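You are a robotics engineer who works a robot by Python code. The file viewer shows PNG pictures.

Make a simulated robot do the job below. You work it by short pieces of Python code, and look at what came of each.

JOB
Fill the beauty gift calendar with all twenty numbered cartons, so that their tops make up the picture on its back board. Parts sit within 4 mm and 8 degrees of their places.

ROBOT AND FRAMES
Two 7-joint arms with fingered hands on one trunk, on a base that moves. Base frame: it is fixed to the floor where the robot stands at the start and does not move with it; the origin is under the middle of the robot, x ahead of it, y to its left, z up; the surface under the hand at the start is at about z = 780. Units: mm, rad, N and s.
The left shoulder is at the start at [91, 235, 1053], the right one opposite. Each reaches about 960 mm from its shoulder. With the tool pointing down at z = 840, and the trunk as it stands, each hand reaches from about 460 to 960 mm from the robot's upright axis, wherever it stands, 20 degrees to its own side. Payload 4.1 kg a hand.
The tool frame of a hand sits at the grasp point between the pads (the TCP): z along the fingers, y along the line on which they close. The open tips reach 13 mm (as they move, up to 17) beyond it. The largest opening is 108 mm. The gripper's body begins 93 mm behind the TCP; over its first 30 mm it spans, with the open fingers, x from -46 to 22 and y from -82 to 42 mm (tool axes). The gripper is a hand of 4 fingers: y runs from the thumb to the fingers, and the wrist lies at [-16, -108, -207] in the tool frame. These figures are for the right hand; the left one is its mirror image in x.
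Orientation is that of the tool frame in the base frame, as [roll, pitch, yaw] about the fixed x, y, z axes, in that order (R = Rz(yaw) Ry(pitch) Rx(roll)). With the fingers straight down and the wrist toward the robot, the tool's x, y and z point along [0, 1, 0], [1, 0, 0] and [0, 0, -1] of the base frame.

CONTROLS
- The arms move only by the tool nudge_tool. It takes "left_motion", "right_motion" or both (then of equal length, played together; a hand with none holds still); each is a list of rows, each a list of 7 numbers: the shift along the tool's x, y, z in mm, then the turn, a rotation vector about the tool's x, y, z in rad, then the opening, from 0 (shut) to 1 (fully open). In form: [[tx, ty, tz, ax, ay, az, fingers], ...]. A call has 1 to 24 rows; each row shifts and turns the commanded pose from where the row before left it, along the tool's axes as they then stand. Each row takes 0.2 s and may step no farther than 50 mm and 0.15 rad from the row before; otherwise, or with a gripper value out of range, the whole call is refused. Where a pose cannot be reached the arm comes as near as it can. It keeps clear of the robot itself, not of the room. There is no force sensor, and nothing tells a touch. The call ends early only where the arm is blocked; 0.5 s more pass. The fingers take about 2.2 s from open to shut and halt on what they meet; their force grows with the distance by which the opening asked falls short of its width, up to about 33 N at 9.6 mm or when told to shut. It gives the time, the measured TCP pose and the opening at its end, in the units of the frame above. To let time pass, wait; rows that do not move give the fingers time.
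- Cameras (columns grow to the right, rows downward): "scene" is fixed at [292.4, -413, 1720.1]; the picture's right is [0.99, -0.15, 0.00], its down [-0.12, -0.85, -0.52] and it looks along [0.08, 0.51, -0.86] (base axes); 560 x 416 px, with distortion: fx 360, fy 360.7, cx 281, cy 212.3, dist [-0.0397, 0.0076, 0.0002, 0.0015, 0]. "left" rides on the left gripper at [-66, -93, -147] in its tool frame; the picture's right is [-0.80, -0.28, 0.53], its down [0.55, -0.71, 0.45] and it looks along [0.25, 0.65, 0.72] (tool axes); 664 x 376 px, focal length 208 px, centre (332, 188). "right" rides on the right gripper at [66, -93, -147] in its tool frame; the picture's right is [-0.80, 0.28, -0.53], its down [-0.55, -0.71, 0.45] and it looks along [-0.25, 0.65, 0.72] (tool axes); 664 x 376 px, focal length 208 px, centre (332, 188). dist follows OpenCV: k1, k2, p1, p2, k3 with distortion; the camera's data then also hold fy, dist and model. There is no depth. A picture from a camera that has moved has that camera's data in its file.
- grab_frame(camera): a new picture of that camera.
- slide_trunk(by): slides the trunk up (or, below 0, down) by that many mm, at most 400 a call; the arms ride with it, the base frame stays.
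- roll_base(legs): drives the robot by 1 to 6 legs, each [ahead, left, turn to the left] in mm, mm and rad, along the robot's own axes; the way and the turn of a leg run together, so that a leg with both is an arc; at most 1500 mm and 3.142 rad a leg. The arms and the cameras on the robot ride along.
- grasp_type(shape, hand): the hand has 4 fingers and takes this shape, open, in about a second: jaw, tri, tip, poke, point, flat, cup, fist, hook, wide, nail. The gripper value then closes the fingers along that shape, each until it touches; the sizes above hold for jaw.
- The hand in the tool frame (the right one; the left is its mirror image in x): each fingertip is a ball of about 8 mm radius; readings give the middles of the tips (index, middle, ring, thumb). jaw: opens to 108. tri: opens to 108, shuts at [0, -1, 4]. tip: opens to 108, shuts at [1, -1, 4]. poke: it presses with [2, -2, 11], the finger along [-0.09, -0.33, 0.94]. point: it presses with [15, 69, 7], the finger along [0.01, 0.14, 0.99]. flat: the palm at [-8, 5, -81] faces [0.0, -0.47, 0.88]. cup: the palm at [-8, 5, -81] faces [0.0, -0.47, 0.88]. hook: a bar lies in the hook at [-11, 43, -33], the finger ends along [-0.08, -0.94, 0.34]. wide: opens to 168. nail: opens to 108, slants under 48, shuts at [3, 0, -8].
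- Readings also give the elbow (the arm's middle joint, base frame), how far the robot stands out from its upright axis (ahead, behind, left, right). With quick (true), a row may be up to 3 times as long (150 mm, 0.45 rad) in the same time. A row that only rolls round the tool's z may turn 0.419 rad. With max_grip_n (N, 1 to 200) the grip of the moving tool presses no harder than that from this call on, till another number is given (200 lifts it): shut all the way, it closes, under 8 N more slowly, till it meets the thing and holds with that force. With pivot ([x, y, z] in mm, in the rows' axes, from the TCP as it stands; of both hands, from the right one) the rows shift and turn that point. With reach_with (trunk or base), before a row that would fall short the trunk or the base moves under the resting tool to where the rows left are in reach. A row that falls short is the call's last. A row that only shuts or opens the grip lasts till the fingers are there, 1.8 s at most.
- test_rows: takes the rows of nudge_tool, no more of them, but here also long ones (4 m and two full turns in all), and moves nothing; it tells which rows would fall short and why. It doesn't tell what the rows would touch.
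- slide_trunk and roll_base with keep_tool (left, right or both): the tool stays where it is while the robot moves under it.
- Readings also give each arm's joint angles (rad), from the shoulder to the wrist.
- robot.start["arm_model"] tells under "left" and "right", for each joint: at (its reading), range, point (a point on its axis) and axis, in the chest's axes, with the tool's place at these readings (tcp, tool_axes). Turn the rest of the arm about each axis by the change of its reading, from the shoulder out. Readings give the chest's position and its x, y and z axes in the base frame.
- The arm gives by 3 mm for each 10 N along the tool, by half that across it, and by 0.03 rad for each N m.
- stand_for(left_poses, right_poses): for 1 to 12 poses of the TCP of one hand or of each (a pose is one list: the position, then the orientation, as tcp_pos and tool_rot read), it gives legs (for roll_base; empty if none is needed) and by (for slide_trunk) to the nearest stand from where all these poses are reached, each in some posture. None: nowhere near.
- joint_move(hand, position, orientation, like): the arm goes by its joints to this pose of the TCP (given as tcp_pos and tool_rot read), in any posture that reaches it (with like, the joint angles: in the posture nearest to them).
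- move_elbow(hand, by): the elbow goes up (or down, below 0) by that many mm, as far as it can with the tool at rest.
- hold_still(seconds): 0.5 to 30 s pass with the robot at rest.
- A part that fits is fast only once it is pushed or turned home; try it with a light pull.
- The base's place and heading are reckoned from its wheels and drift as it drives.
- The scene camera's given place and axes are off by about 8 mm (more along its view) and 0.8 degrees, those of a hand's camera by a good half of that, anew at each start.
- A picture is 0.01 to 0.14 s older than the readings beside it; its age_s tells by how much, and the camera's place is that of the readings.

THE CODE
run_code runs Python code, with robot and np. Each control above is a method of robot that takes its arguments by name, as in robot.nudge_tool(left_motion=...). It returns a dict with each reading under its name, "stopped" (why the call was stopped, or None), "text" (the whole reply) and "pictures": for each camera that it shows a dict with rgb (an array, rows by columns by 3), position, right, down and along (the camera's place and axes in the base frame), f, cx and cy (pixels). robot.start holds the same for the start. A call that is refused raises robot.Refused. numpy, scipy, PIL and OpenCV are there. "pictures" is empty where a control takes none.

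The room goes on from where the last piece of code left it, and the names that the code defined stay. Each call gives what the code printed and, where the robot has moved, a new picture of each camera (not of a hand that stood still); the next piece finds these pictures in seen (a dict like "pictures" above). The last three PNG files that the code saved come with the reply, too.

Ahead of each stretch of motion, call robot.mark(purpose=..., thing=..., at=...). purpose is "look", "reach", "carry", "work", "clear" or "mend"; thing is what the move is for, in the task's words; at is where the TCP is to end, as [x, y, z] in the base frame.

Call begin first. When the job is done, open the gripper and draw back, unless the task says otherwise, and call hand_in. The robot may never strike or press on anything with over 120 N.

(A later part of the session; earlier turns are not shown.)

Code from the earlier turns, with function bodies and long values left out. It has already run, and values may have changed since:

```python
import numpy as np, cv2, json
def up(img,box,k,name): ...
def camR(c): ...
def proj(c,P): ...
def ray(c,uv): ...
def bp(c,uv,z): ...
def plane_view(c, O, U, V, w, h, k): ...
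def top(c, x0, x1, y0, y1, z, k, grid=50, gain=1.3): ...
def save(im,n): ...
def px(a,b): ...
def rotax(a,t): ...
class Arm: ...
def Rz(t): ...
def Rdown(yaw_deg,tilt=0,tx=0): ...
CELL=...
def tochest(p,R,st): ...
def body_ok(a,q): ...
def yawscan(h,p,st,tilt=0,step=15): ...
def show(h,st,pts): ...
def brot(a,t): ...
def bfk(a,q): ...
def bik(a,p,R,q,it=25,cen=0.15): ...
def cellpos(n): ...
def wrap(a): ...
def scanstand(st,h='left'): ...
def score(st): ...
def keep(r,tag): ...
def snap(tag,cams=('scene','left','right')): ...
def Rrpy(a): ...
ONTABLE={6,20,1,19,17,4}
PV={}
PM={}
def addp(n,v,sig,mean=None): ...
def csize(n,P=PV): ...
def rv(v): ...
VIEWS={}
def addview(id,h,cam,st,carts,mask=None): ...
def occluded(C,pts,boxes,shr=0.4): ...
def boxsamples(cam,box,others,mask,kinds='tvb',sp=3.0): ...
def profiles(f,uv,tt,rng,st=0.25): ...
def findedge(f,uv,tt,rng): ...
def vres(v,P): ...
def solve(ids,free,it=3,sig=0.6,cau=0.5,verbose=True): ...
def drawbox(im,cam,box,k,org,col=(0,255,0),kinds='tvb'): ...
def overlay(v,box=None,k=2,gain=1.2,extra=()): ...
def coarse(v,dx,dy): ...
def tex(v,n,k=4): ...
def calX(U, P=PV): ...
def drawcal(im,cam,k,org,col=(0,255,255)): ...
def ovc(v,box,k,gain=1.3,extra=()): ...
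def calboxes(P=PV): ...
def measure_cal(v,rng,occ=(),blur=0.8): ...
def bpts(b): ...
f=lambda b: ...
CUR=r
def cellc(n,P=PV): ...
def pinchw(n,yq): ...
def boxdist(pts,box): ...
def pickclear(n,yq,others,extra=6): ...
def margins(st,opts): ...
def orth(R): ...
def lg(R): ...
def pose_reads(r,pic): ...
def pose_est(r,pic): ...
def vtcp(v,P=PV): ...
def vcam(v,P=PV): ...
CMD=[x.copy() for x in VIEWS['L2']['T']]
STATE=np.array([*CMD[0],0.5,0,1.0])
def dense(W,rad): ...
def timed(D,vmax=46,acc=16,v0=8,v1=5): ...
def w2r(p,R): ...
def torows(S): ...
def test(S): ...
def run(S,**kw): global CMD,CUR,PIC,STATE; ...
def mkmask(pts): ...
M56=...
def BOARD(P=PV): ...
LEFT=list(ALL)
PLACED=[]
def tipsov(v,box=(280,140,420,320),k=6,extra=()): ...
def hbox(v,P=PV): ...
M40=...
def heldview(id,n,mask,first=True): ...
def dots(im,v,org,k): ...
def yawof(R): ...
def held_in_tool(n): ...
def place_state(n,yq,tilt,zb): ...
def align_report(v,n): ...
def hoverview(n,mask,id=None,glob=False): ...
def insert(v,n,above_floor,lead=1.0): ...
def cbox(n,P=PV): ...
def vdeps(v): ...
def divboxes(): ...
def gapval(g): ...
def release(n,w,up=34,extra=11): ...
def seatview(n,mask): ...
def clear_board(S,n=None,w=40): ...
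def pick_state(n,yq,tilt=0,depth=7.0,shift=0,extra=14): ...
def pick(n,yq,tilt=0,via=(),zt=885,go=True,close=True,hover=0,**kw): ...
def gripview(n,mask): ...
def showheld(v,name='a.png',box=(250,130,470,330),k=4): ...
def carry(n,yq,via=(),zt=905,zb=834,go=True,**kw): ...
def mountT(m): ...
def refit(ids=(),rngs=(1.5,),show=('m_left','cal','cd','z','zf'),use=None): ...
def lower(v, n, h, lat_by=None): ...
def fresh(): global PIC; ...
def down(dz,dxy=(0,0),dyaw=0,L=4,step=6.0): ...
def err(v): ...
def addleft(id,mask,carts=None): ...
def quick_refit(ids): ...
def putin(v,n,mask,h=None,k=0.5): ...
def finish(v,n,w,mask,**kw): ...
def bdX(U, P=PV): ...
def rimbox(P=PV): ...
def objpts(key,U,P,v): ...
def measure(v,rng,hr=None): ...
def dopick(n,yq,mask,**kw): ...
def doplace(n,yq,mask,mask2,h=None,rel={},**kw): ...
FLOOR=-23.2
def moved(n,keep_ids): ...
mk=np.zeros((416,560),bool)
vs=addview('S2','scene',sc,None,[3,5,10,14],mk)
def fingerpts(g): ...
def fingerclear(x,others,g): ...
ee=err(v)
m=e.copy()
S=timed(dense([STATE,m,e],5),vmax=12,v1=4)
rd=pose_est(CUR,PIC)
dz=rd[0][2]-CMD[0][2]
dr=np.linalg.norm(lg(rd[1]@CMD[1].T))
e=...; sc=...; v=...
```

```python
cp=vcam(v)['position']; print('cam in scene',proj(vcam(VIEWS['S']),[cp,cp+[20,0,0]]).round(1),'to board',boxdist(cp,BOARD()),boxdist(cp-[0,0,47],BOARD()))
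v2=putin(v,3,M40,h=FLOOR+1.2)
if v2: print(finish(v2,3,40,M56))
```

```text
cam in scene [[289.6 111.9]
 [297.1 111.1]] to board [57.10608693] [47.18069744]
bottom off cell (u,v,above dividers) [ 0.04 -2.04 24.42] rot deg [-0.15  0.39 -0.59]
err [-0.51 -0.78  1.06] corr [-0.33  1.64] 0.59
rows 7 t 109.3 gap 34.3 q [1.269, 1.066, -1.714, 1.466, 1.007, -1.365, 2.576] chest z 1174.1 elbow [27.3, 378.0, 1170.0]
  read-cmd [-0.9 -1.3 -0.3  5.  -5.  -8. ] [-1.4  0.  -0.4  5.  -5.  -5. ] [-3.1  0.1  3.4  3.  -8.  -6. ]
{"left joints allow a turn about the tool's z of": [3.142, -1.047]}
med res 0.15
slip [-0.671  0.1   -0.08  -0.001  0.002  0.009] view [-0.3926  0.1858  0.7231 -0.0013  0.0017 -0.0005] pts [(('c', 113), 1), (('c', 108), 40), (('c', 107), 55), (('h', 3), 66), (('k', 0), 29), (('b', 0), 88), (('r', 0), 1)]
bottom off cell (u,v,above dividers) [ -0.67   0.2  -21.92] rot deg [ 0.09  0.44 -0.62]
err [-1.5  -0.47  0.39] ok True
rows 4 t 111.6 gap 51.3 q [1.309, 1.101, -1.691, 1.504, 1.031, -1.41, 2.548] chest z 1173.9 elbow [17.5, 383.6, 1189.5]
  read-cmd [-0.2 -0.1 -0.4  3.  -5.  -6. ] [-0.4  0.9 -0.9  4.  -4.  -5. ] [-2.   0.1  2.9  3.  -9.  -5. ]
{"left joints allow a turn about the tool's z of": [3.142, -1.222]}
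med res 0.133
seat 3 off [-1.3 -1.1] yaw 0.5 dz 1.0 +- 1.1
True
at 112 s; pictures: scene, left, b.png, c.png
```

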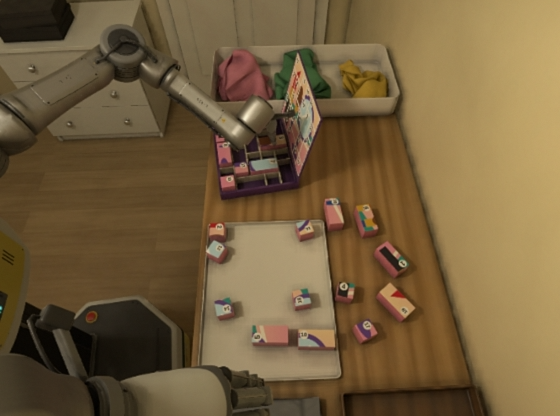

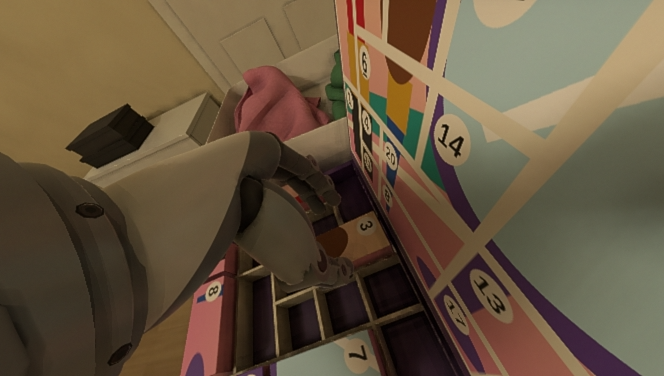

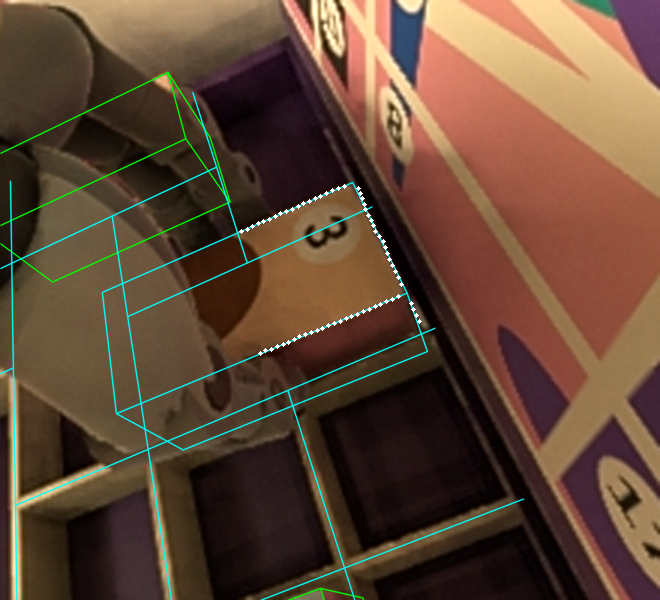

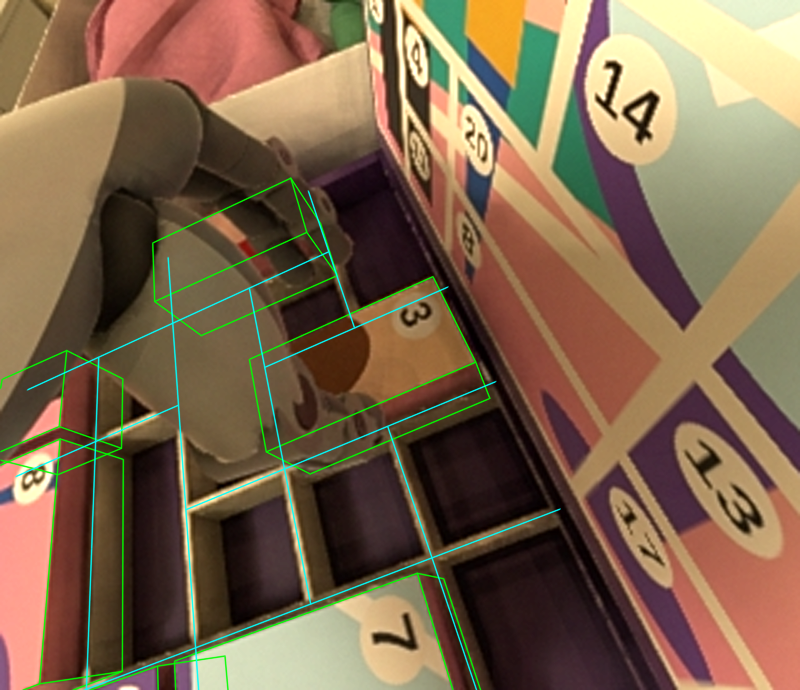

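```python
def clear_board(S,n=None,w=40):
    best=(1e9,); H=np.r_[fingerpts(w-5 if n else w),[[29,35,-40,11],[28,-8,-58,10],[0,20,-85,25],[26,20,-85,25],[15,-45,-100,35],[-66,-93,-147,20],[-30,-90,-160,35],[16,-80,-165,45],[16,-108,-207,58]]]; B=BOARD()
    for x in S:
        R=Rdown(x[3],x[4]); d=boxdist(x[:3]+H[:,:3]@R.T,B)-H[:,3]
        if d.min()<best[0]: best=(round(d.min()),H[d.argmin(),:3].tolist(),np.array(x[:5]).round().tolist())
    return best
def pickclear(n,yq,others,extra=6): return ''
refit(['o3','i3','s3'],show=('cal','zf','bd'))
b=PV['bd']; BD=np.array([b[0]-np.sin(b[3])*115,b[2]-np.cos(b[3])*115,b[3],139,230])
v=dopick(2,2,M40,depth=7,via=[(290,290)])
sc=robot.grab_frame(camera='scene')['pictures']['scene']; cs=vcam(VIEWS['S']); cs['rgb']=sc['rgb']; p,R=vtcp(v)
im=np.clip(plane_view(cs,p+R@[-9,-80,-110],R[:,1],R[:,2],180,150,5)*1.6,0,255).astype(np.uint8)
for f in fingerpts(CUR['left_finger_gap'])[:5]: cv2.circle(im,(int((f[1]+80)*5),int((f[2]+110)*5)),int(f[3]*5),(0,255,0),1)
save(im,'b.png')
```

```text
med res 0.149
cal [305.8165 356.4542   0.0338] [0.1475 0.1442 0.0006]
zf [787.0693] [1.1222]
bd [144.9381   0.1071 954.0107   0.2139   0.9793   0.9994   3.0947] [0.1173 0.054  1.1051 0.0007 0.0009 0.0007 0.0192]
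17 [176.3  83.6 823.9  -6.5   0.    0.5] every row is in reach | board (40, [-66.0, -93.0, -147.0], [371.0, 380.0, 876.0, 92.0, -12.0]) | near 
rows 18 t 116.7 gap 35.6 q [1.241, 1.161, -1.911, 2.332, 0.232, -1.077, 1.855] chest z 1178.6 elbow [-5.4, 408.8, 1177.1]
  read-cmd [ 0.  -2.3 -3.7 -3.  -1.   1. ] [ 1.  -2.3 -3.  -4.  -3.  -1. ] [-3.1 -2.3 -1.1 -2.  -6.  -0. ]
{"left joints allow a turn about the tool's z of": [6.283, -1.396]}
[[-10.1, 23.2, 5.5], [8.9, 24.1, 3.9], [27.4, -7.1, -63.0], [2.1, -28.1, 3.2]]
med res 0.165
in hand [ 1.55 -1.13 15.78] -> [ 0.463 -2.635 15.793  0.002 -0.037  0.032] view [-0.6335  0.7841  0.0816  0.0002  0.0004 -0.0009]
err [-0.09 -1.5  -3.22] grip ok True
at 117 s; pictures: scene, left, a.png, b.png
```

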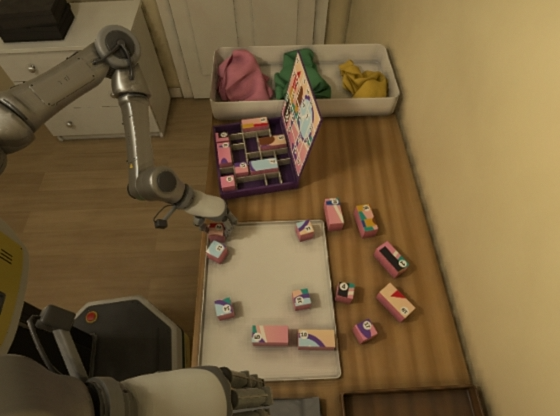

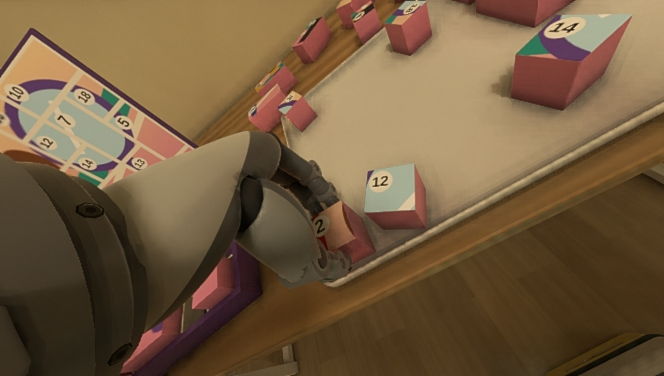

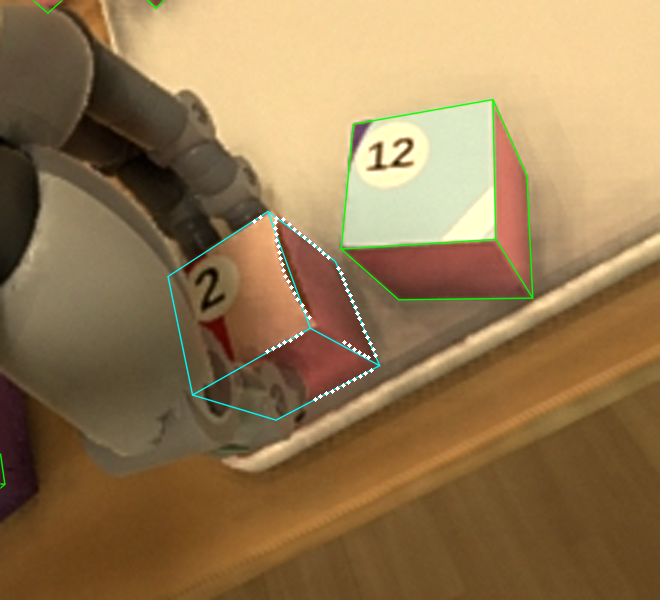

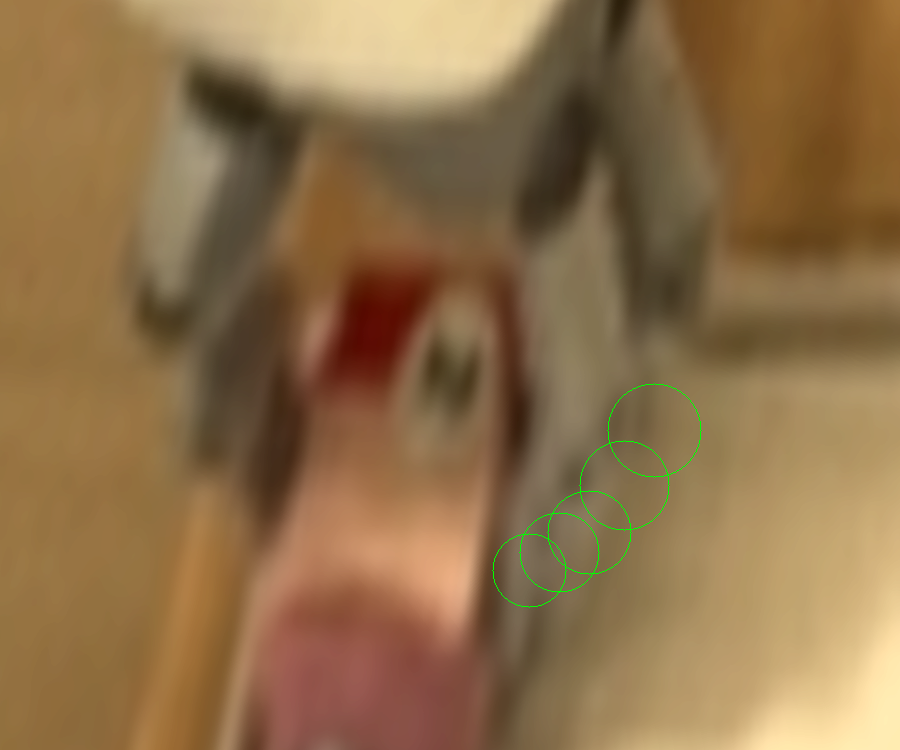

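```python
EXCL={2:lambda U:(U[:,1]<-.99)&(U[:,2]>.99)}
_m3=measure
def measure(v,rng,hr=None):
    _m3(v,rng,hr)
    for m in v['M']:
        if m[0][0] in 'ch' and m[0][1]%100 in EXCL: m[4][EXCL[m[0][1]%100](m[1])]=0
PV['h2'][:]=PM['h2']
for rng in(3,2,1.5): measure(v,min(rng,2),rng); solve(['g2'],['v_g2','h2'],it=2,cau=rng/3,verbose=False)
print(PV['h2'].round(3))
e=place_state(2,2,0,789); print(clear_board([e],2),clear_board([e],None,45))
doplace(2,2,M40,M56,h=FLOOR+2,rel=dict(extra=6))
```

```text
[-0.059 -2.599 15.946  0.005  0.001  0.019]
(10, [9.0, 54.5, -24.0], [352.0, 427.0, 827.0, 3.0, 0.0]) (5, [9.0, 59.5, -24.0], [352.0, 427.0, 827.0, 3.0, 0.0])
13 every row is in reach | board (20, [9.0, 54.317899528019154, -24.0], [352.0, 427.0, 875.0, 3.0, 0.0])
rows 13 t 120.6 gap 32.4 q [1.442, 1.377, -2.028, 1.543, 1.189, -0.326, 0.911] chest z 1178.1 elbow [-58.5, 437.2, 1253.2]
  read-cmd [ 2.5  0.5 -1.2  4.  -1.  -2. ] [ 2.4  1.1 -0.4  3.  -1.  -3. ] [-0.6 -1.2  3.4  1.  -5.  -3. ]
{"left joints allow a turn about the tool's z of": [0.0, -2.269]}
med res 0.16
slip [-0.669 -0.438  0.301 -0.001 -0.005  0.   ] view [ 0.1859 -0.386  -0.1172  0.0001  0.0006 -0.0003] pts [(('c', 113), 91), (('c', 109), 42), (('c', 108), 29), (('c', 107), 119), (('c', 103), 70), (('h', 2), 61), (('k', 0), 58), (('b', 0), 141), (('r', 0), 2)]
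bottom off cell (u,v,above dividers) [ 2.27 -0.31 20.49] rot deg [ 0.22  0.32 -0.16]
err [ 2.64  0.32 -0.94] corr [-0.97  0.49] 0.16
rows 7 t 122.5 gap 32.4 q [1.337, 1.342, -1.997, 1.499, 1.045, -0.278, 1.031] chest z 1175.1 elbow [-47.0, 437.3, 1225.4]
  read-cmd [ 1.2 -0.7 -0.4  4.  -1.  -5. ] [ 1.7 -0.2 -0.8  4.   1.  -7. ] [-2.6 -0.8  2.3  4.  -3.  -5. ]
{"left joints allow a turn about the tool's z of": [0.0, -2.269]}
med res 0.163
slip [ 0.122 -0.045 -0.081 -0.001 -0.001  0.005] view [-0.4082  0.132   0.6867 -0.0009  0.     -0.0017] pts [(('c', 113), 80), (('c', 109), 37), (('c', 108), 17), (('c', 107), 144), (('c', 103), 71), (('h', 2), 23), (('k', 0), 50), (('b', 0), 100)]
bottom off cell (u,v,above dividers) [ -0.39  -0.42 -20.6 ] rot deg [ 0.12  0.27 -0.58]
err [ 1.   -0.33  0.05] ok True
rows 4 t 124.5 gap 43.2 q [1.426, 1.377, -2.03, 1.543, 1.152, -0.316, 0.942] chest z 1175.0 elbow [-56.8, 437.0, 1245.8]
  read-cmd [-0.   0.7 -1.   6.  -1.  -5. ] [ 1.2  1.5 -0.3  3.   1.  -5. ] [-2.7 -0.3  1.2  4.  -3.  -5. ]
{"left joints allow a turn about the tool's z of": [0.0, -2.269]}
med res 0.171
seat 2 off [-1.3  0. ] yaw -1.9 dz 1.5 +- 1.2
placed 2 True
at 125 s; pictures: scene, left, b.png, c.png
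```

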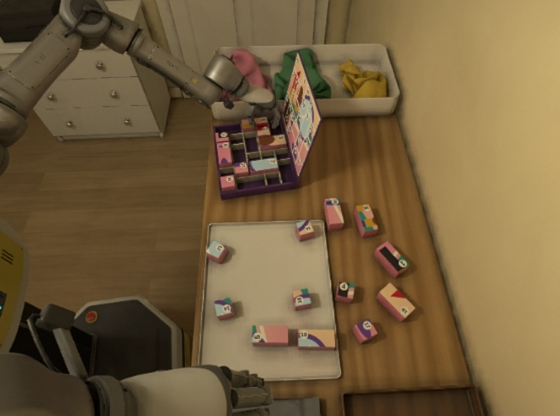

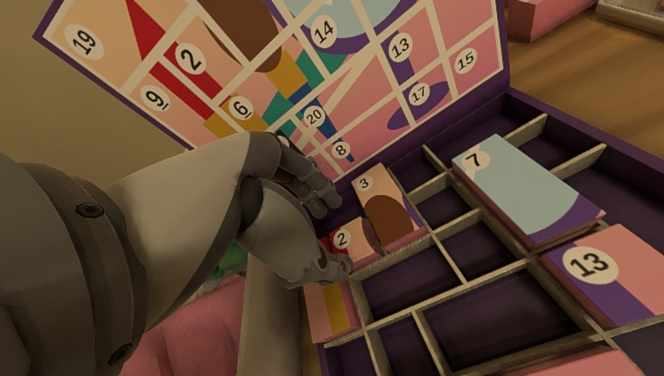

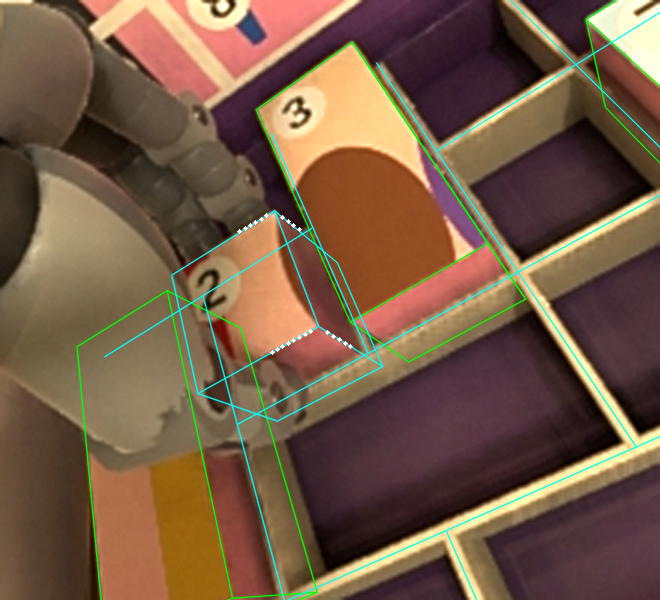

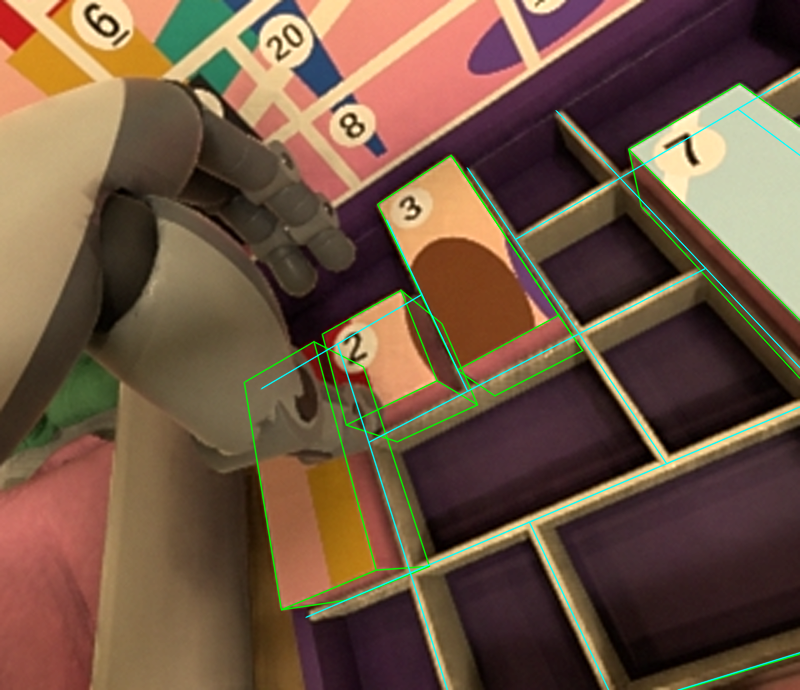

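```python
refit(['g2','o2','i2','s2'],show=('cal','zf'))
v=dopick(12,2,M40,depth=6,via=[(280,330)])
if v and v['ok']: doplace(12,2,M40,M56,h=FLOOR+1.5,rel=dict(extra=6))
```

```text
med res 0.149
cal [305.8177 356.4675   0.0341] [0.1403 0.1392 0.0006]
zf [787.1369] [1.114]
14 [170.1  20.6 824.9 -36.4   0.    0.5] every row is in reach | board (16, [9.0, 63.81713892671617, -24.0], [347.0, 421.0, 876.0, 2.0, 0.0]) | near 
rows 15 t 129.5 gap 35.7 q [1.241, 1.126, -1.838, 2.288, 0.309, -0.768, 1.382] chest z 1174.3 elbow [3.8, 398.3, 1169.2]
  read-cmd [ 0.9 -0.1 -0.4  1.  -2.  -1. ] [ 0.9  0.9 -1.4  2.  -2.  -2. ] [-4.4  1.1  1.2 -0.  -5.  -2. ]
{"left joints allow a turn about the tool's z of": [5.934, -1.745]}
[[-8.8, 24.5, 4.2], [9.3, 25.2, 3.5], [27.0, -5.8, -69.6], [2.3, -27.1, 2.6]]
med res 0.171
in hand [-0.89 -1.41 18.82] -> [-0.305 -1.293 18.925 -0.001  0.009  0.02 ] view [-0.0541  0.0784 -0.2965 -0.0006  0.0003  0.0004]
err [ 0.85  0.47 -1.21] grip ok True
13 every row is in reach | board (23, [9.0, 54.31713892671617, -24.0], [354.0, 335.0, 881.0, 3.0, 0.0])
rows 13 t 133.4 gap 35.0 q [1.384, 1.353, -1.892, 1.716, 0.876, -0.51, 1.237] chest z 1177.9 elbow [-48.4, 434.9, 1243.2]
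  read-cmd [ 0.  -0.8 -1.1  3.  -0.  -2. ] [ 0.6  0.  -1.2  4.  -1.  -3. ] [-2.8  0.5  1.6  4.  -4.  -5. ]
{"left joints allow a turn about the tool's z of": [0.175, -2.618]}
med res 0.15
slip [-0.485 -0.332  0.125  0.003 -0.013  0.001] view [ 0.5034  0.0676 -0.0655  0.0005 -0.0016 -0.0016] pts [(('c', 113), 78), (('c', 109), 64), (('c', 115), 39), (('c', 107), 88), (('c', 103), 2), (('c', 102), 13), (('h', 12), 78), (('k', 0), 41), (('b', 0), 152), (('r', 0), 1)]
bottom off cell (u,v,above dividers) [ 0.49 -0.93 20.39] rot deg [-0.11  0.06 -0.32]
err [ 0.79 -0.33 -1.22] corr [-0.1   0.77] 0.32
rows 7 t 135.3 gap 35.0 q [1.292, 1.304, -1.873, 1.658, 0.763, -0.476, 1.332] chest z 1175.8 elbow [-41.6, 432.9, 1215.6]
  read-cmd [ 2.2 -3.2  0.1  4.  -0.  -1. ] [ 0.8 -1.4 -0.6  4.   0.  -2. ] [-1.6 -2.5  0.7  2.  -3.  -0. ]
{"left joints allow a turn about the tool's z of": [0.524, -2.443]}
med res 0.157
slip [ 0.052 -0.    -0.05  -0.    -0.001  0.002] view [-0.4513  0.73   -0.5525 -0.     -0.0002  0.0005] pts [(('c', 113), 76), (('c', 109), 70), (('c', 115), 17), (('c', 107), 103), (('c', 102), 18), (('h', 12), 39), (('k', 0), 34), (('b', 0), 118), (('r', 0), 6)]
bottom off cell (u,v,above dividers) [  0.51  -1.45 -21.83] rot deg [-0.14  0.15  0.06]
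err [ 1.03 -1.6  -0.79] ok True
rows 4 t 137.4 gap 44.7 q [1.365, 1.342, -1.885, 1.709, 0.852, -0.511, 1.265] chest z 1175.8 elbow [-47.7, 432.9, 1232.6]
  read-cmd [ 1.1 -1.7 -0.1  4.  -1.  -1. ] [ 0.2 -2.1 -1.6  3.  -1.  -1. ] [-2.4 -4.   0.2  1.  -3.  -2. ]
{"left joints allow a turn about the tool's z of": [0.175, -2.618]}
med res 0.179
seat 12 off [-0.2 -0.4] yaw -0.4 dz 1.0 +- 1.1
placed 12 True
at 137 s; pictures: scene, left, a.png, b.png, c.png
```

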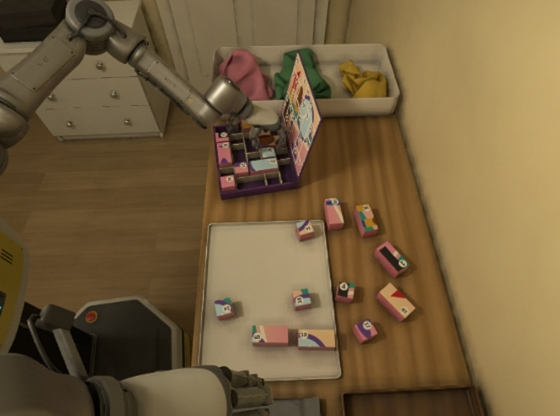

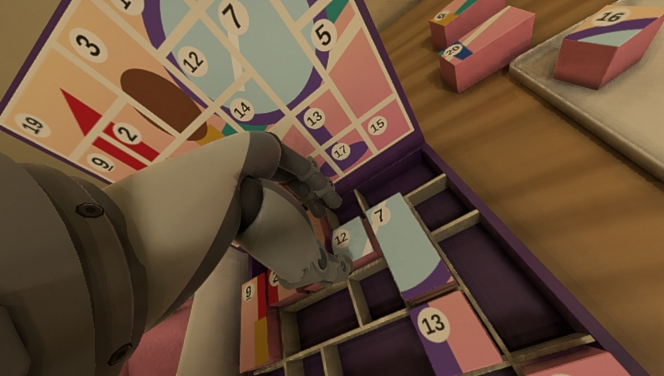

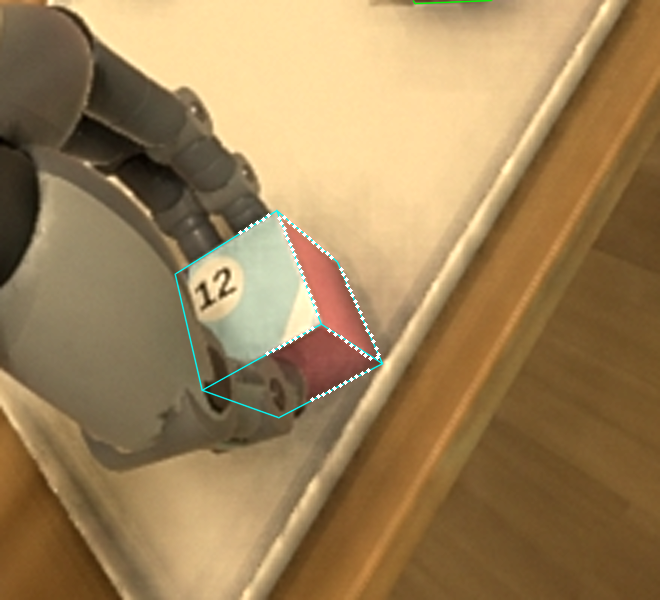

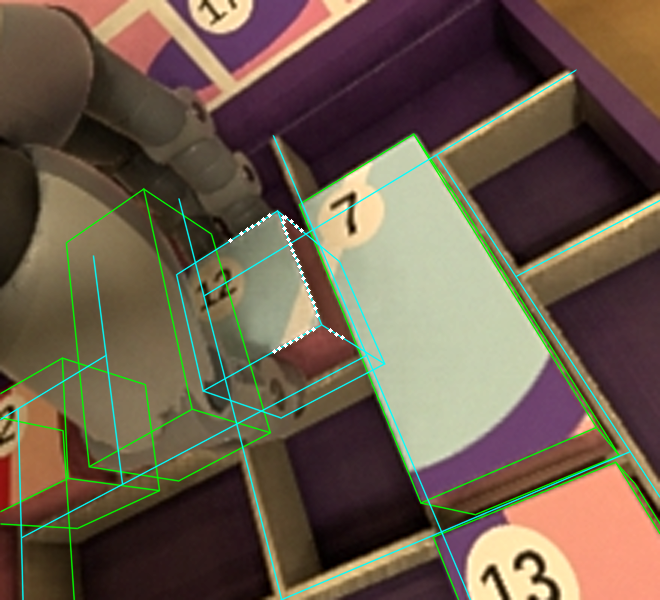

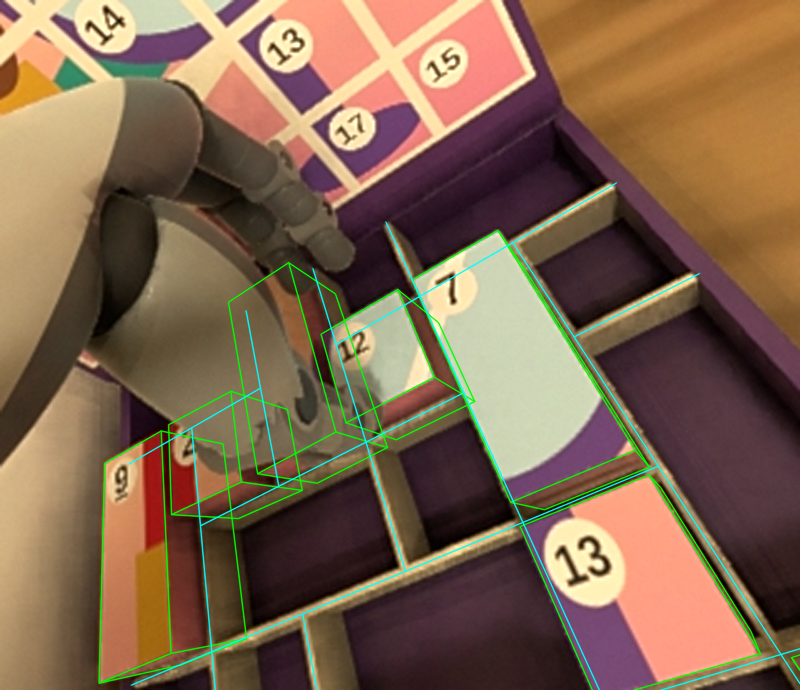

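```python
def lowest_h(n,yq,margin=1.3,extra=6):
    w=pinchw(n,yq); tips=np.array(CUR['left_fingertips'])[[0,1,3]]
    for h in np.arange(FLOOR+1.2,0,0.5):
        e=place_state(n,yq,STATE[4],PV['cd'][1]+h); R=Rdown(e[3],e[4]); ok=True
        for op in(0,(extra+4)/2):
            T=tips.copy(); T[:,1]+=np.sign(T[:,1])*op; F=np.r_[np.c_[T,[7.5]*3],fingerpts(w-5+2*op)[[1,2,3,6,7,8,11]]]; X=e[:3]+F[:,:3]@R.T
            for k in PLACED:
                if (boxdist(X,cbox(k))-F[:,3]).min()<margin: ok=False
            if (X[:,2]-F[:,3]).min()<PV['cd'][1]+1: ok=False
        if ok: return float(h)
def doplace(n,yq,mask,mask2,h=None,rel=dict(extra=6),**kw):
    if carry(n,yq,**kw) is not True: return False
    v=hoverview(n,mask); h=lowest_h(n,yq) if h is None else h; print('h',h); v2=putin(v,n,mask,h)
    if not v2: showheld(v,'b.png'); return False
    rel=dict(rel); rel.setdefault('up',max(18,34-(h-FLOOR)))
    ok=finish(v2,n,pinchw(n,yq),mask2,**rel); print('placed',n,ok); return ok
refit(['g12','o12','i12','s12'],show=('cal','zf'))
v=dopick(14,2,M40,depth=5.5)
if v and v['ok']: doplace(14,2,M40,M56)
```

```text
med res 0.151
cal [305.808  356.4615   0.0341] [0.1366 0.1364 0.0005]
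zf [787.2341] [1.107]
15 [ 179.2 -141.   825.4  -83.1    0.     0.5] every row is in reach | board (16, [9.0, 63.82408990894077, -24.0], [351.0, 327.0, 878.0, 2.0, 0.0]) | near 
rows 16 t 143.0 gap 34.8 q [1.585, 0.712, -2.023, 2.009, 0.873, -0.255, 0.614] chest z 1180.9 elbow [104.5, 242.6, 1233.6]
  read-cmd [-2.2  1.9 -0.1 -1.  -6.  -1. ] [ 0.6  1.3 -0.6 -1.  -5.  -0. ] [-3.1  1.   2.7  1.  -9.  -3. ]
{"left joints allow a turn about the tool's z of": [3.142, -2.618]}
[[-9.4, 24.7, 3.7], [9.2, 23.5, 4.1], [26.7, -3.9, -70.6], [1.9, -27.3, 3.0]]
med res 0.158
in hand [ 0.75  0.21 20.16] -> [ 0.318 -1.676 20.004 -0.006 -0.006  0.003] view [-0.2206 -0.4338  0.037  -0.0001  0.0001 -0.0002]
err [-0.99  1.14 -0.32] grip ok True
16 every row is in reach | board (67, [9.0, 54.32408990894077, -24.0], [308.0, 333.0, 879.0, 2.0, 0.0])
rows 16 t 147.5 gap 33.7 q [1.367, 1.456, -1.906, 1.866, 0.744, -0.522, 1.326] chest z 1177.6 elbow [-84.6, 455.6, 1250.1]
  read-cmd [ 0.5 -0.  -0.   2.  -2.  -3. ] [ 1.  -0.4 -2.3  2.  -2.  -6. ] [-3.6 -1.9  1.6  1.  -4.  -4. ]
{"left joints allow a turn about the tool's z of": [0.349, -2.443]}
med res 0.173
slip [-0.084 -0.312  0.039  0.012  0.008 -0.004] view [-0.8132 -0.3773 -0.6871  0.0007 -0.0006 -0.0003] pts [(('c', 113), 58), (('c', 109), 36), (('c', 115), 97), (('c', 108), 57), (('c', 111), 15), (('c', 107), 67), (('c', 112), 11), (('h', 14), 87), (('k', 0), 38), (('b', 0), 169), (('r', 0), 61)]
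h -8.0
bottom off cell (u,v,above dividers) [-0.53 -0.42 19.78] rot deg [-0.04  0.25 -0.05]
err [-0.06 -0.61 -1.86] corr [0.48 0.11] 0.05
rows 5 t 149.0 gap 33.9 q [1.288, 1.422, -1.874, 1.822, 0.667, -0.501, 1.377] chest z 1177.6 elbow [-76.0, 453.4, 1226.6]
  read-cmd [ 1.2 -1.2 -0.2  2.  -2.  -4. ] [ 1.   1.  -1.8  4.  -2.  -7. ] [-2.1 -1.   2.9  3.  -5.  -5. ]
{"left joints allow a turn about the tool's z of": [0.524, -2.443]}
med res 0.16
slip [ 0.115 -0.087  0.054  0.001  0.002 -0.002] view [-0.272   0.0057 -0.1167  0.0002  0.     -0.0005] pts [(('c', 113), 68), (('c', 109), 45), (('c', 115), 119), (('c', 108), 59), (('c', 111), 11), (('c', 107), 71), (('c', 112), 8), (('h', 14), 55), (('k', 0), 30), (('b', 0), 150), (('r', 0), 58)]
bottom off cell (u,v,above dividers) [ 0.7   0.38 -8.24] rot deg [0.09 0.36 0.05]
err [ 0.83 -0.07 -1.12] ok True
rows 3 t 150.9 gap 45.4 q [1.358, 1.447, -1.92, 1.852, 0.71, -0.504, 1.356] chest z 1177.1 elbow [-77.8, 454.0, 1243.4]
  read-cmd [-1.3  1.2  0.4  2.  -2.  -4. ] [-0.8  1.1 -0.4  1.  -1.  -7. ] [-4.3  1.6  3.   1.  -6.  -6. ]
{"left joints allow a turn about the tool's z of": [0.349, -2.443]}
med res 0.162
seat 14 off [-0.   1.1] yaw 0.3 dz 0.4 +- 1.1
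placed 14 True
at 151 s; pictures: scene, left, a.png, b.png, c.png
```

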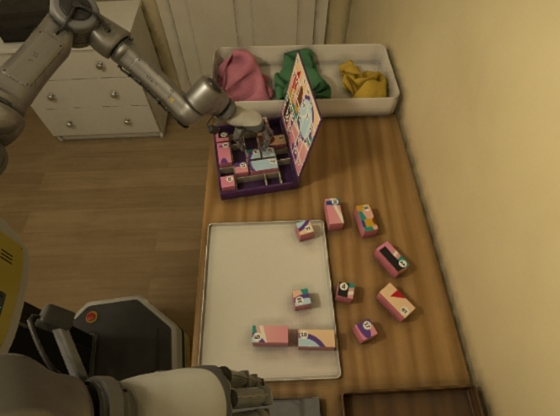

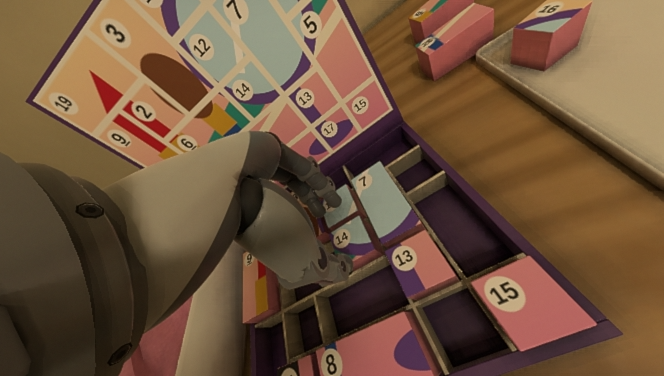

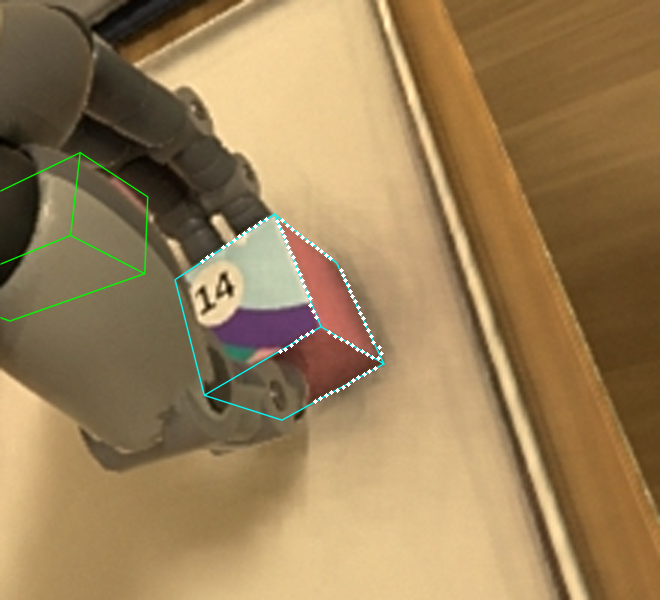

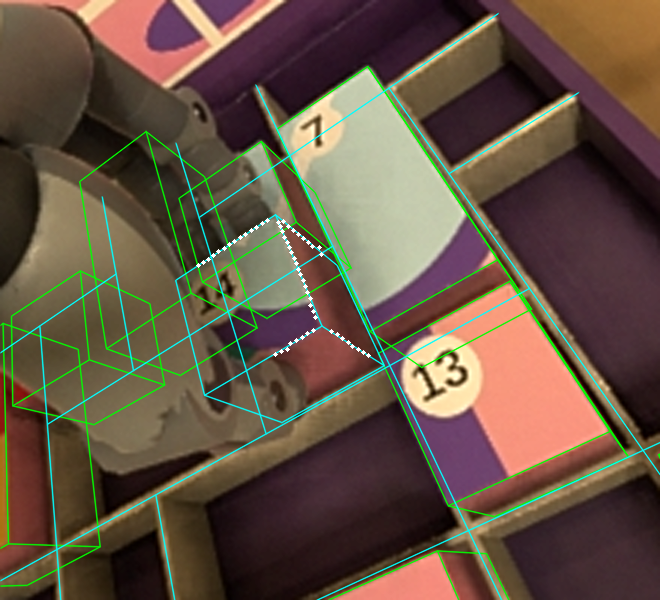

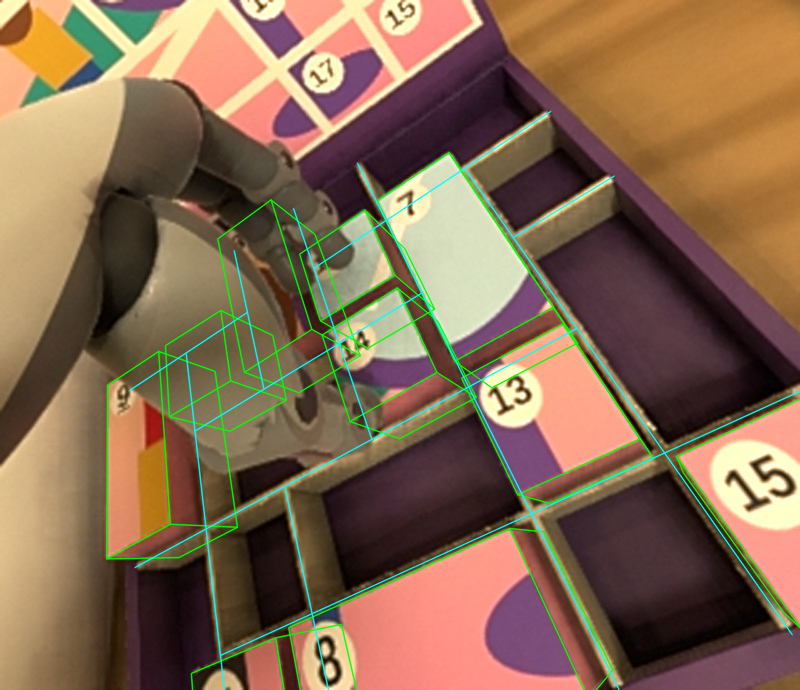

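```python
refit(['g14','o14','i14','s14'],show=('cal','zf'))
for z in(200,250,300,350,400,450):
    print(z,bp(vcam(VIEWS['S']),[[100,299],[150,299],[184,335]],z)[:,:2].round().tolist(),bp(vcam(VIEWS['s7']),[[580,178],[650,163],[475,90],[540,42]],z)[:,:2].round().tolist(),bp(vcam(VIEWS['m3']),[[540,146],[505,162],[590,146]],z)[:,:2].round().tolist())
up(np.clip(VIEWS['g15']['cam']['rgb']*1.6,0,255).astype(np.uint8),(480,130,664,376),3,'a.png')
opts=[(19,92,-18),(19,92,-14),(16,92,-18),(16,-88,15),(10,-88,15),(18,2,0),(18,92,0),(5,2,0),(5,92,0),(1,92,0),(1,2,0),(6,2,0),(4,-88,0),(17,-88,0),(17,2,0),(20,2,0)]
for st in [(-341,-118,.009,1178),(-180,-220,0,1178),(-140,-220,0,1178),(-110,-220,0,1178),(-140,-260,0,1178),(-140,-220,0,1120)]:
    Y,m,q=margins(st,opts); print(st)
    print('  '.join('%s%s'%(o[:2],mm.round(2)) for o,mm in zip(opts,m)))
for n,yq,tl in opts:
    print(n,yq,fingerclear(pick_state(n,yq,tl,6.5),[k for k in LEFT if k!=n],pinchw(n,yq)+13),end='; ')
```

```text
med res 0.151
cal [305.8316 356.464    0.0342] [0.1342 0.1343 0.0005]
zf [787.3106] [1.1028]
200 [[-425.0, 166.0], [-207.0, 135.0], [-63.0, -38.0]] [[-176.0, 149.0], [-303.0, 190.0], [-229.0, -375.0], [-521.0, -403.0]] [[-501.0, -386.0], [-360.0, -403.0], [-598.0, -291.0]]
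250 [[-401.0, 146.0], [-191.0, 117.0], [-51.0, -51.0]] [[-148.0, 163.0], [-268.0, 201.0], [-199.0, -329.0], [-473.0, -356.0]] [[-454.0, -366.0], [-321.0, -381.0], [-544.0, -276.0]]
300 [[-378.0, 127.0], [-174.0, 98.0], [-40.0, -63.0]] [[-121.0, 177.0], [-233.0, 212.0], [-168.0, -283.0], [-424.0, -308.0]] [[-406.0, -345.0], [-282.0, -359.0], [-491.0, -261.0]]
350 [[-354.0, 108.0], [-158.0, 80.0], [-28.0, -76.0]] [[-94.0, 191.0], [-198.0, 224.0], [-138.0, -237.0], [-376.0, -260.0]] [[-359.0, -324.0], [-243.0, -338.0], [-438.0, -247.0]]
400 [[-331.0, 88.0], [-142.0, 62.0], [-17.0, -89.0]] [[-67.0, 205.0], [-163.0, 235.0], [-107.0, -191.0], [-328.0, -212.0]] [[-311.0, -304.0], [-205.0, -316.0], [-384.0, -232.0]]
450 [[-307.0, 69.0], [-126.0, 43.0], [-5.0, -101.0]] [[-40.0, 219.0], [-128.0, 247.0], [-77.0, -144.0], [-279.0, -164.0]] [[-264.0, -283.0], [-166.0, -294.0], [-331.0, -217.0]]
(-341, -118, 0.009, 1178)
(19, 92)[-1. -1.]  (19, 92)[-1. -1.]  (16, 92)[0.97 0.27]  (16, -88)[-1.    0.47]  (10, -88)[0.43 0.72]  (18, 2)[-1.    0.76]  (18, 92)[ 0.75 -0.04]  (5, 2)[-1.    0.52]  (5, 92)[ 0.79 -0.1 ]  (1, 92)[-1.    0.17]  (1, 2)[-1.    0.74]  (6, 2)[-1.    0.81]  (4, -88)[0.48 0.42]  (17, -88)[-1.    0.71]  (17, 2)[-1.    0.36]  (20, 2)[0.64 0.58]
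(-180, -220, 0, 1178)
(19, 92)[-1.    0.52]  (19, 92)[-1.    0.48]  (16, 92)[0.42 0.24]  (16, -88)[0.32 0.69]  (10, -88)[0.36 0.86]  (18, 2)[0.41 0.39]  (18, 92)[0.55 0.  ]  (5, 2)[0.53 0.22]  (5, 92)[ 0.38 -0.05]  (1, 92)[0.68 0.22]  (1, 2)[0.35 0.68]  (6, 2)[0.93 0.62]  (4, -88)[0.72 0.38]  (17, -88)[0.92 0.63]  (17, 2)[0.46 0.16]  (20, 2)[0.75 0.4 ]
(-140, -220, 0, 1178)
(19, 92)[0.49 0.51]  (19, 92)[0.62 0.46]  (16, 92)[0.31 0.22]  (16, -88)[0.39 0.75]  (10, -88)[0.31 0.82]  (18, 2)[0.48 0.29]  (18, 92)[ 0.41 -0.01]  (5, 2)[0.62 0.14]  (5, 92)[ 0.26 -0.23]  (1, 92)[0.57 0.16]  (1, 2)[0.75 0.61]  (6, 2)[0.86 0.54]  (4, -88)[0.58 0.41]  (17, -88)[0.94 0.54]  (17, 2)[0.38 0.09]  (20, 2)[0.61 0.33]
(-110, -220, 0, 1178)
(19, 92)[0.76 0.5 ]  (19, 92)[0.84 0.45]  (16, 92)[0.23 0.2 ]  (16, -88)[0.45 0.78]  (10, -88)[0.27 0.73]  (18, 2)[0.53 0.23]  (18, 92)[ 0.32 -0.05]  (5, 2)[0.62 0.08]  (5, 92)[ 0.19 -0.38]  (1, 92)[0.5  0.13]  (1, 2)[0.95 0.57]  (6, 2)[0.8  0.48]  (4, -88)[0.49 0.43]  (17, -88)[0.82 0.47]  (17, 2)[0.32 0.04]  (20, 2)[0.52 0.28]
(-140, -260, 0, 1178)
(19, 92)[ 0.52 -1.  ]  (19, 92)[0.65 0.56]  (16, 92)[0.34 0.32]  (16, -88)[0.35 0.64]  (10, -88)[0.29 0.82]  (18, 2)[0.46 0.37]  (18, 92)[0.4  0.05]  (5, 2)[0.61 0.21]  (5, 92)[ 0.22 -0.05]  (1, 92)[0.59 0.25]  (1, 2)[0.73 0.68]  (6, 2)[0.91 0.65]  (4, -88)[0.55 0.34]  (17, -88)[0.9  0.58]  (17, 2)[0.37 0.18]  (20, 2)[0.64 0.43]
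(-140, -220, 0, 1120)
(19, 92)[0.62 0.52]  (19, 92)[0.72 0.47]  (16, 92)[0.22 0.23]  (16, -88)[0.32 0.66]  (10, -88)[0.37 0.77]  (18, 2)[0.42 0.23]  (18, 92)[0.35 0.08]  (5, 2)[0.55 0.07]  (5, 92)[0.19 0.05]  (1, 92)[0.5  0.22]  (1, 2)[0.83 0.57]  (6, 2)[0.79 0.49]  (4, -88)[0.5  0.37]  (17, -88)[0.88 0.5 ]  (17, 2)[0.36 0.02]  (20, 2)[0.54 0.27]
19 92 {}; 19 92 {}; 16 92 {}; 16 -88 {}; 10 -88 {5: -0.1}; 18 2 {}; 18 92 {}; 5 2 {10: -0.6}; 5 92 {}; 1 92 {}; 1 2 {}; 6 2 {}; 4 -88 {}; 17 -88 {}; 17 2 {}; 20 2 {6: 4.3};
at 151 s; pictures: a.png
```

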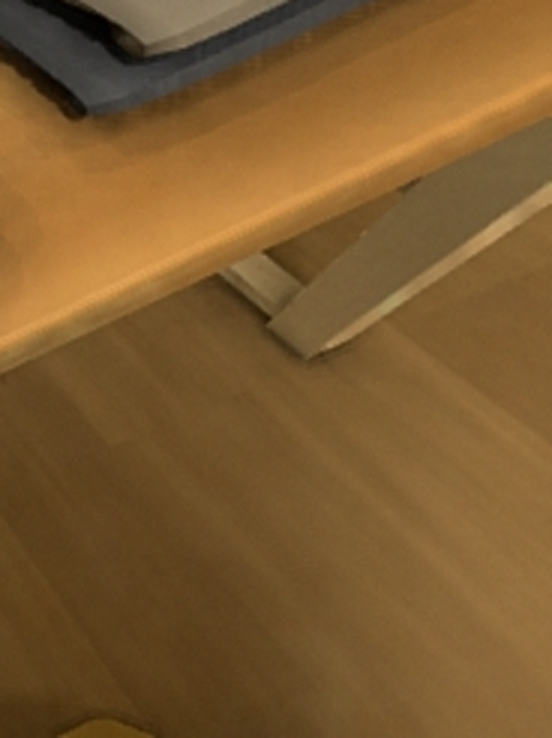

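```python
e=pick_state(4,-88,0,6.5); d=np.array([196,-113,0.]); t=e.copy(); t[:3]-=d; t[2]=885
a=STATE.copy(); a[2]=885
S=timed(dense([STATE,a,t],20),v1=10); print(len(S),test(S),clear_board(S,None,54))
robot.mark(purpose='reach',thing='carton 4',at=[float(x) for x in e[:3]])
run(S); before=CUR; vb=addleft('b4',M56)
for rng in(3,2): measure(vb,rng); solve(['b4'],['v_b4'],it=2,cau=rng/3)
print(err(vb))
r=robot.roll_base(legs=[[195,-115,0]]); print(r['text']); CUR=r; fresh()
```

```text
11 every row is in reach (57, [9.0, 64.0, -24.0], [308.0, 326.0, 878.0, 2.0, 0.0])
rows 11 t 154.2 gap 51.8 q [1.503, 0.916, -1.819, 2.016, 0.668, -0.833, 1.496] chest z 1175.9 elbow [73.5, 312.2, 1221.6]
  read-cmd [ 0.9 -0.3 -0.3  5.  -1.   0. ] [ 1.2 -1.2  0.   3.  -2.  -0. ] [-1.2  0.3  1.8  3.  -4.   1. ]
{"left joints allow a turn about the tool's z of": [0.873, -1.92]}
med res 0.162
med res 0.144
[ 1.80885334 -1.1888994  -0.45838678]
clock: 156.6
left_tcp_pos: [498.4, -141.6, 884.2]
left_tool_rot: [-3.141, -0.005, 1.191]
left_finger_gap: 51.8
left_shape: tri
left_fingertips: [[-8.9, 33.9, 5.0], [9.9, 33.4, 3.8], [27.3, -8.3, -60.3], [3.1, -34.7, 3.4]]
left_joint angles: [1.503, 0.918, -1.819, 2.019, 0.667, -0.834, 1.496]
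left_elbow: [275.2, 200.7, 1226.9]
right_tcp_pos: [402.0, -492.3, 1231.7]
right_tool_rot: [-3.142, 0.0, 1.58]
right_finger_gap: 107.5
right_shape: jaw
right_fingertips: [[8.5, 61.0, 3.8], [-9.4, 61.8, 4.1], [-27.9, 62.6, -1.0], [-7.2, -61.3, 2.6]]
right_joint angles: [1.382, 1.311, -0.55, 1.869, -1.712, 1.772, -2.327]
right_elbow: [170.1, -766.4, 1273.7]
trunk travel left (down, up): [-683.0, 257.0]
robot x, y, heading: [-143.0, -235.7, 0.009]
stands out: [718.0, 289.0, 510.0, 621.0]
chest position: [-139.4, -232.0, 1175.5]
chest axes: [[1.0, 0.0085, -0.004], [-0.0085, 1.0, 0.0006], [0.004, -0.0005, 1.0]]
cam moved [ 201.4 -113.2    0.1] ages 0.032 0.044
at 157 s; pictures: scene, right, left
```

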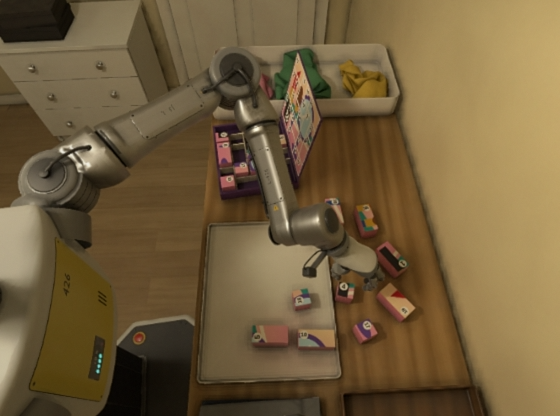

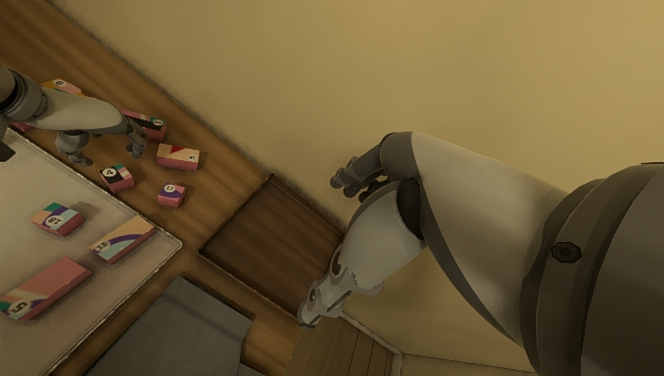

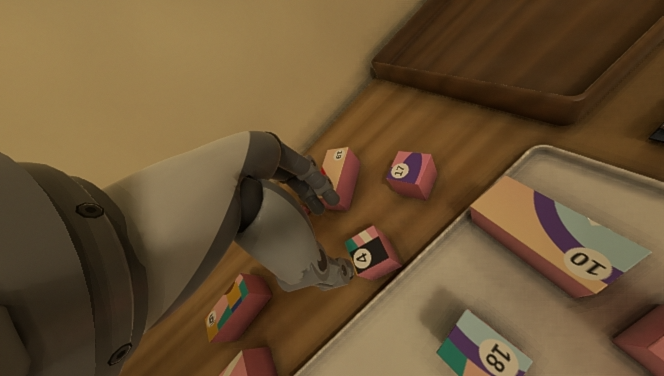

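```python
pb=vtcp(vb); addp('stA',[0,0,0],[10,10,.01]); STAND='stA'
v=addleft('a4',M56); v['usecal']=False
for rng in(6,4,3,2,1.5): measure(v,rng); solve(['a4'],['v_a4','stA'],it=2,cau=rng/3,verbose=rng<2)
pr=robot.grab_frame(camera='right')['pictures']['right']; vr=addview('R3','right',pr,'stA',[5,10,18,4,17,19]); vr['usecal']=False
refit(['b4','a4','R3'],(2,1.5),show=('stA','cal','m_left')); print(PV['v_a4'],PV['v_R3'])
pa=vtcp(v); eb=err(vb); dR=lg(CMD[1]@pb[1].T)
pw=pa[0]-eb; Rw=rv(dR)@pa[1]; CMD=list(w2r(pw,Rw)); STATE[:3]=pw; STATE[3]+=yawof(pa[1])-yawof(pb[1]); print(STATE,CMD[0],e)
save(ovc(v,(180,100,664,376),2.5),'a.png')
```

```text
med res 0.146
med res 0.151
med res 0.15
stA [-0.9666  1.8283 -0.0003] [0.6104 0.7795 0.0011]
cal [305.8353 356.4632   0.0341] [0.1342 0.1343 0.0005]
m_left [-0.3054  0.48   -1.9681  0.0008  0.0027 -0.0054] [0.5558 0.5192 0.7942 0.0003 0.0003 0.0004]
[ 0.17309861  0.12897803 -0.12715741 -0.00045567  0.00004406 -0.00019447] [-0.2403459  -0.16659632 -0.23791686 -0.00047668  0.00062265  0.00045111]
[ 495.80194469 -137.4119131   884.88478446  -21.78484642    0.            0.49922467] [ 496.81049112 -139.09055427  884.88478446] [ 493.71433352 -141.23130038  820.34209307  -21.78143208    0.            0.49922467]
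at 157 s; pictures: a.png
```

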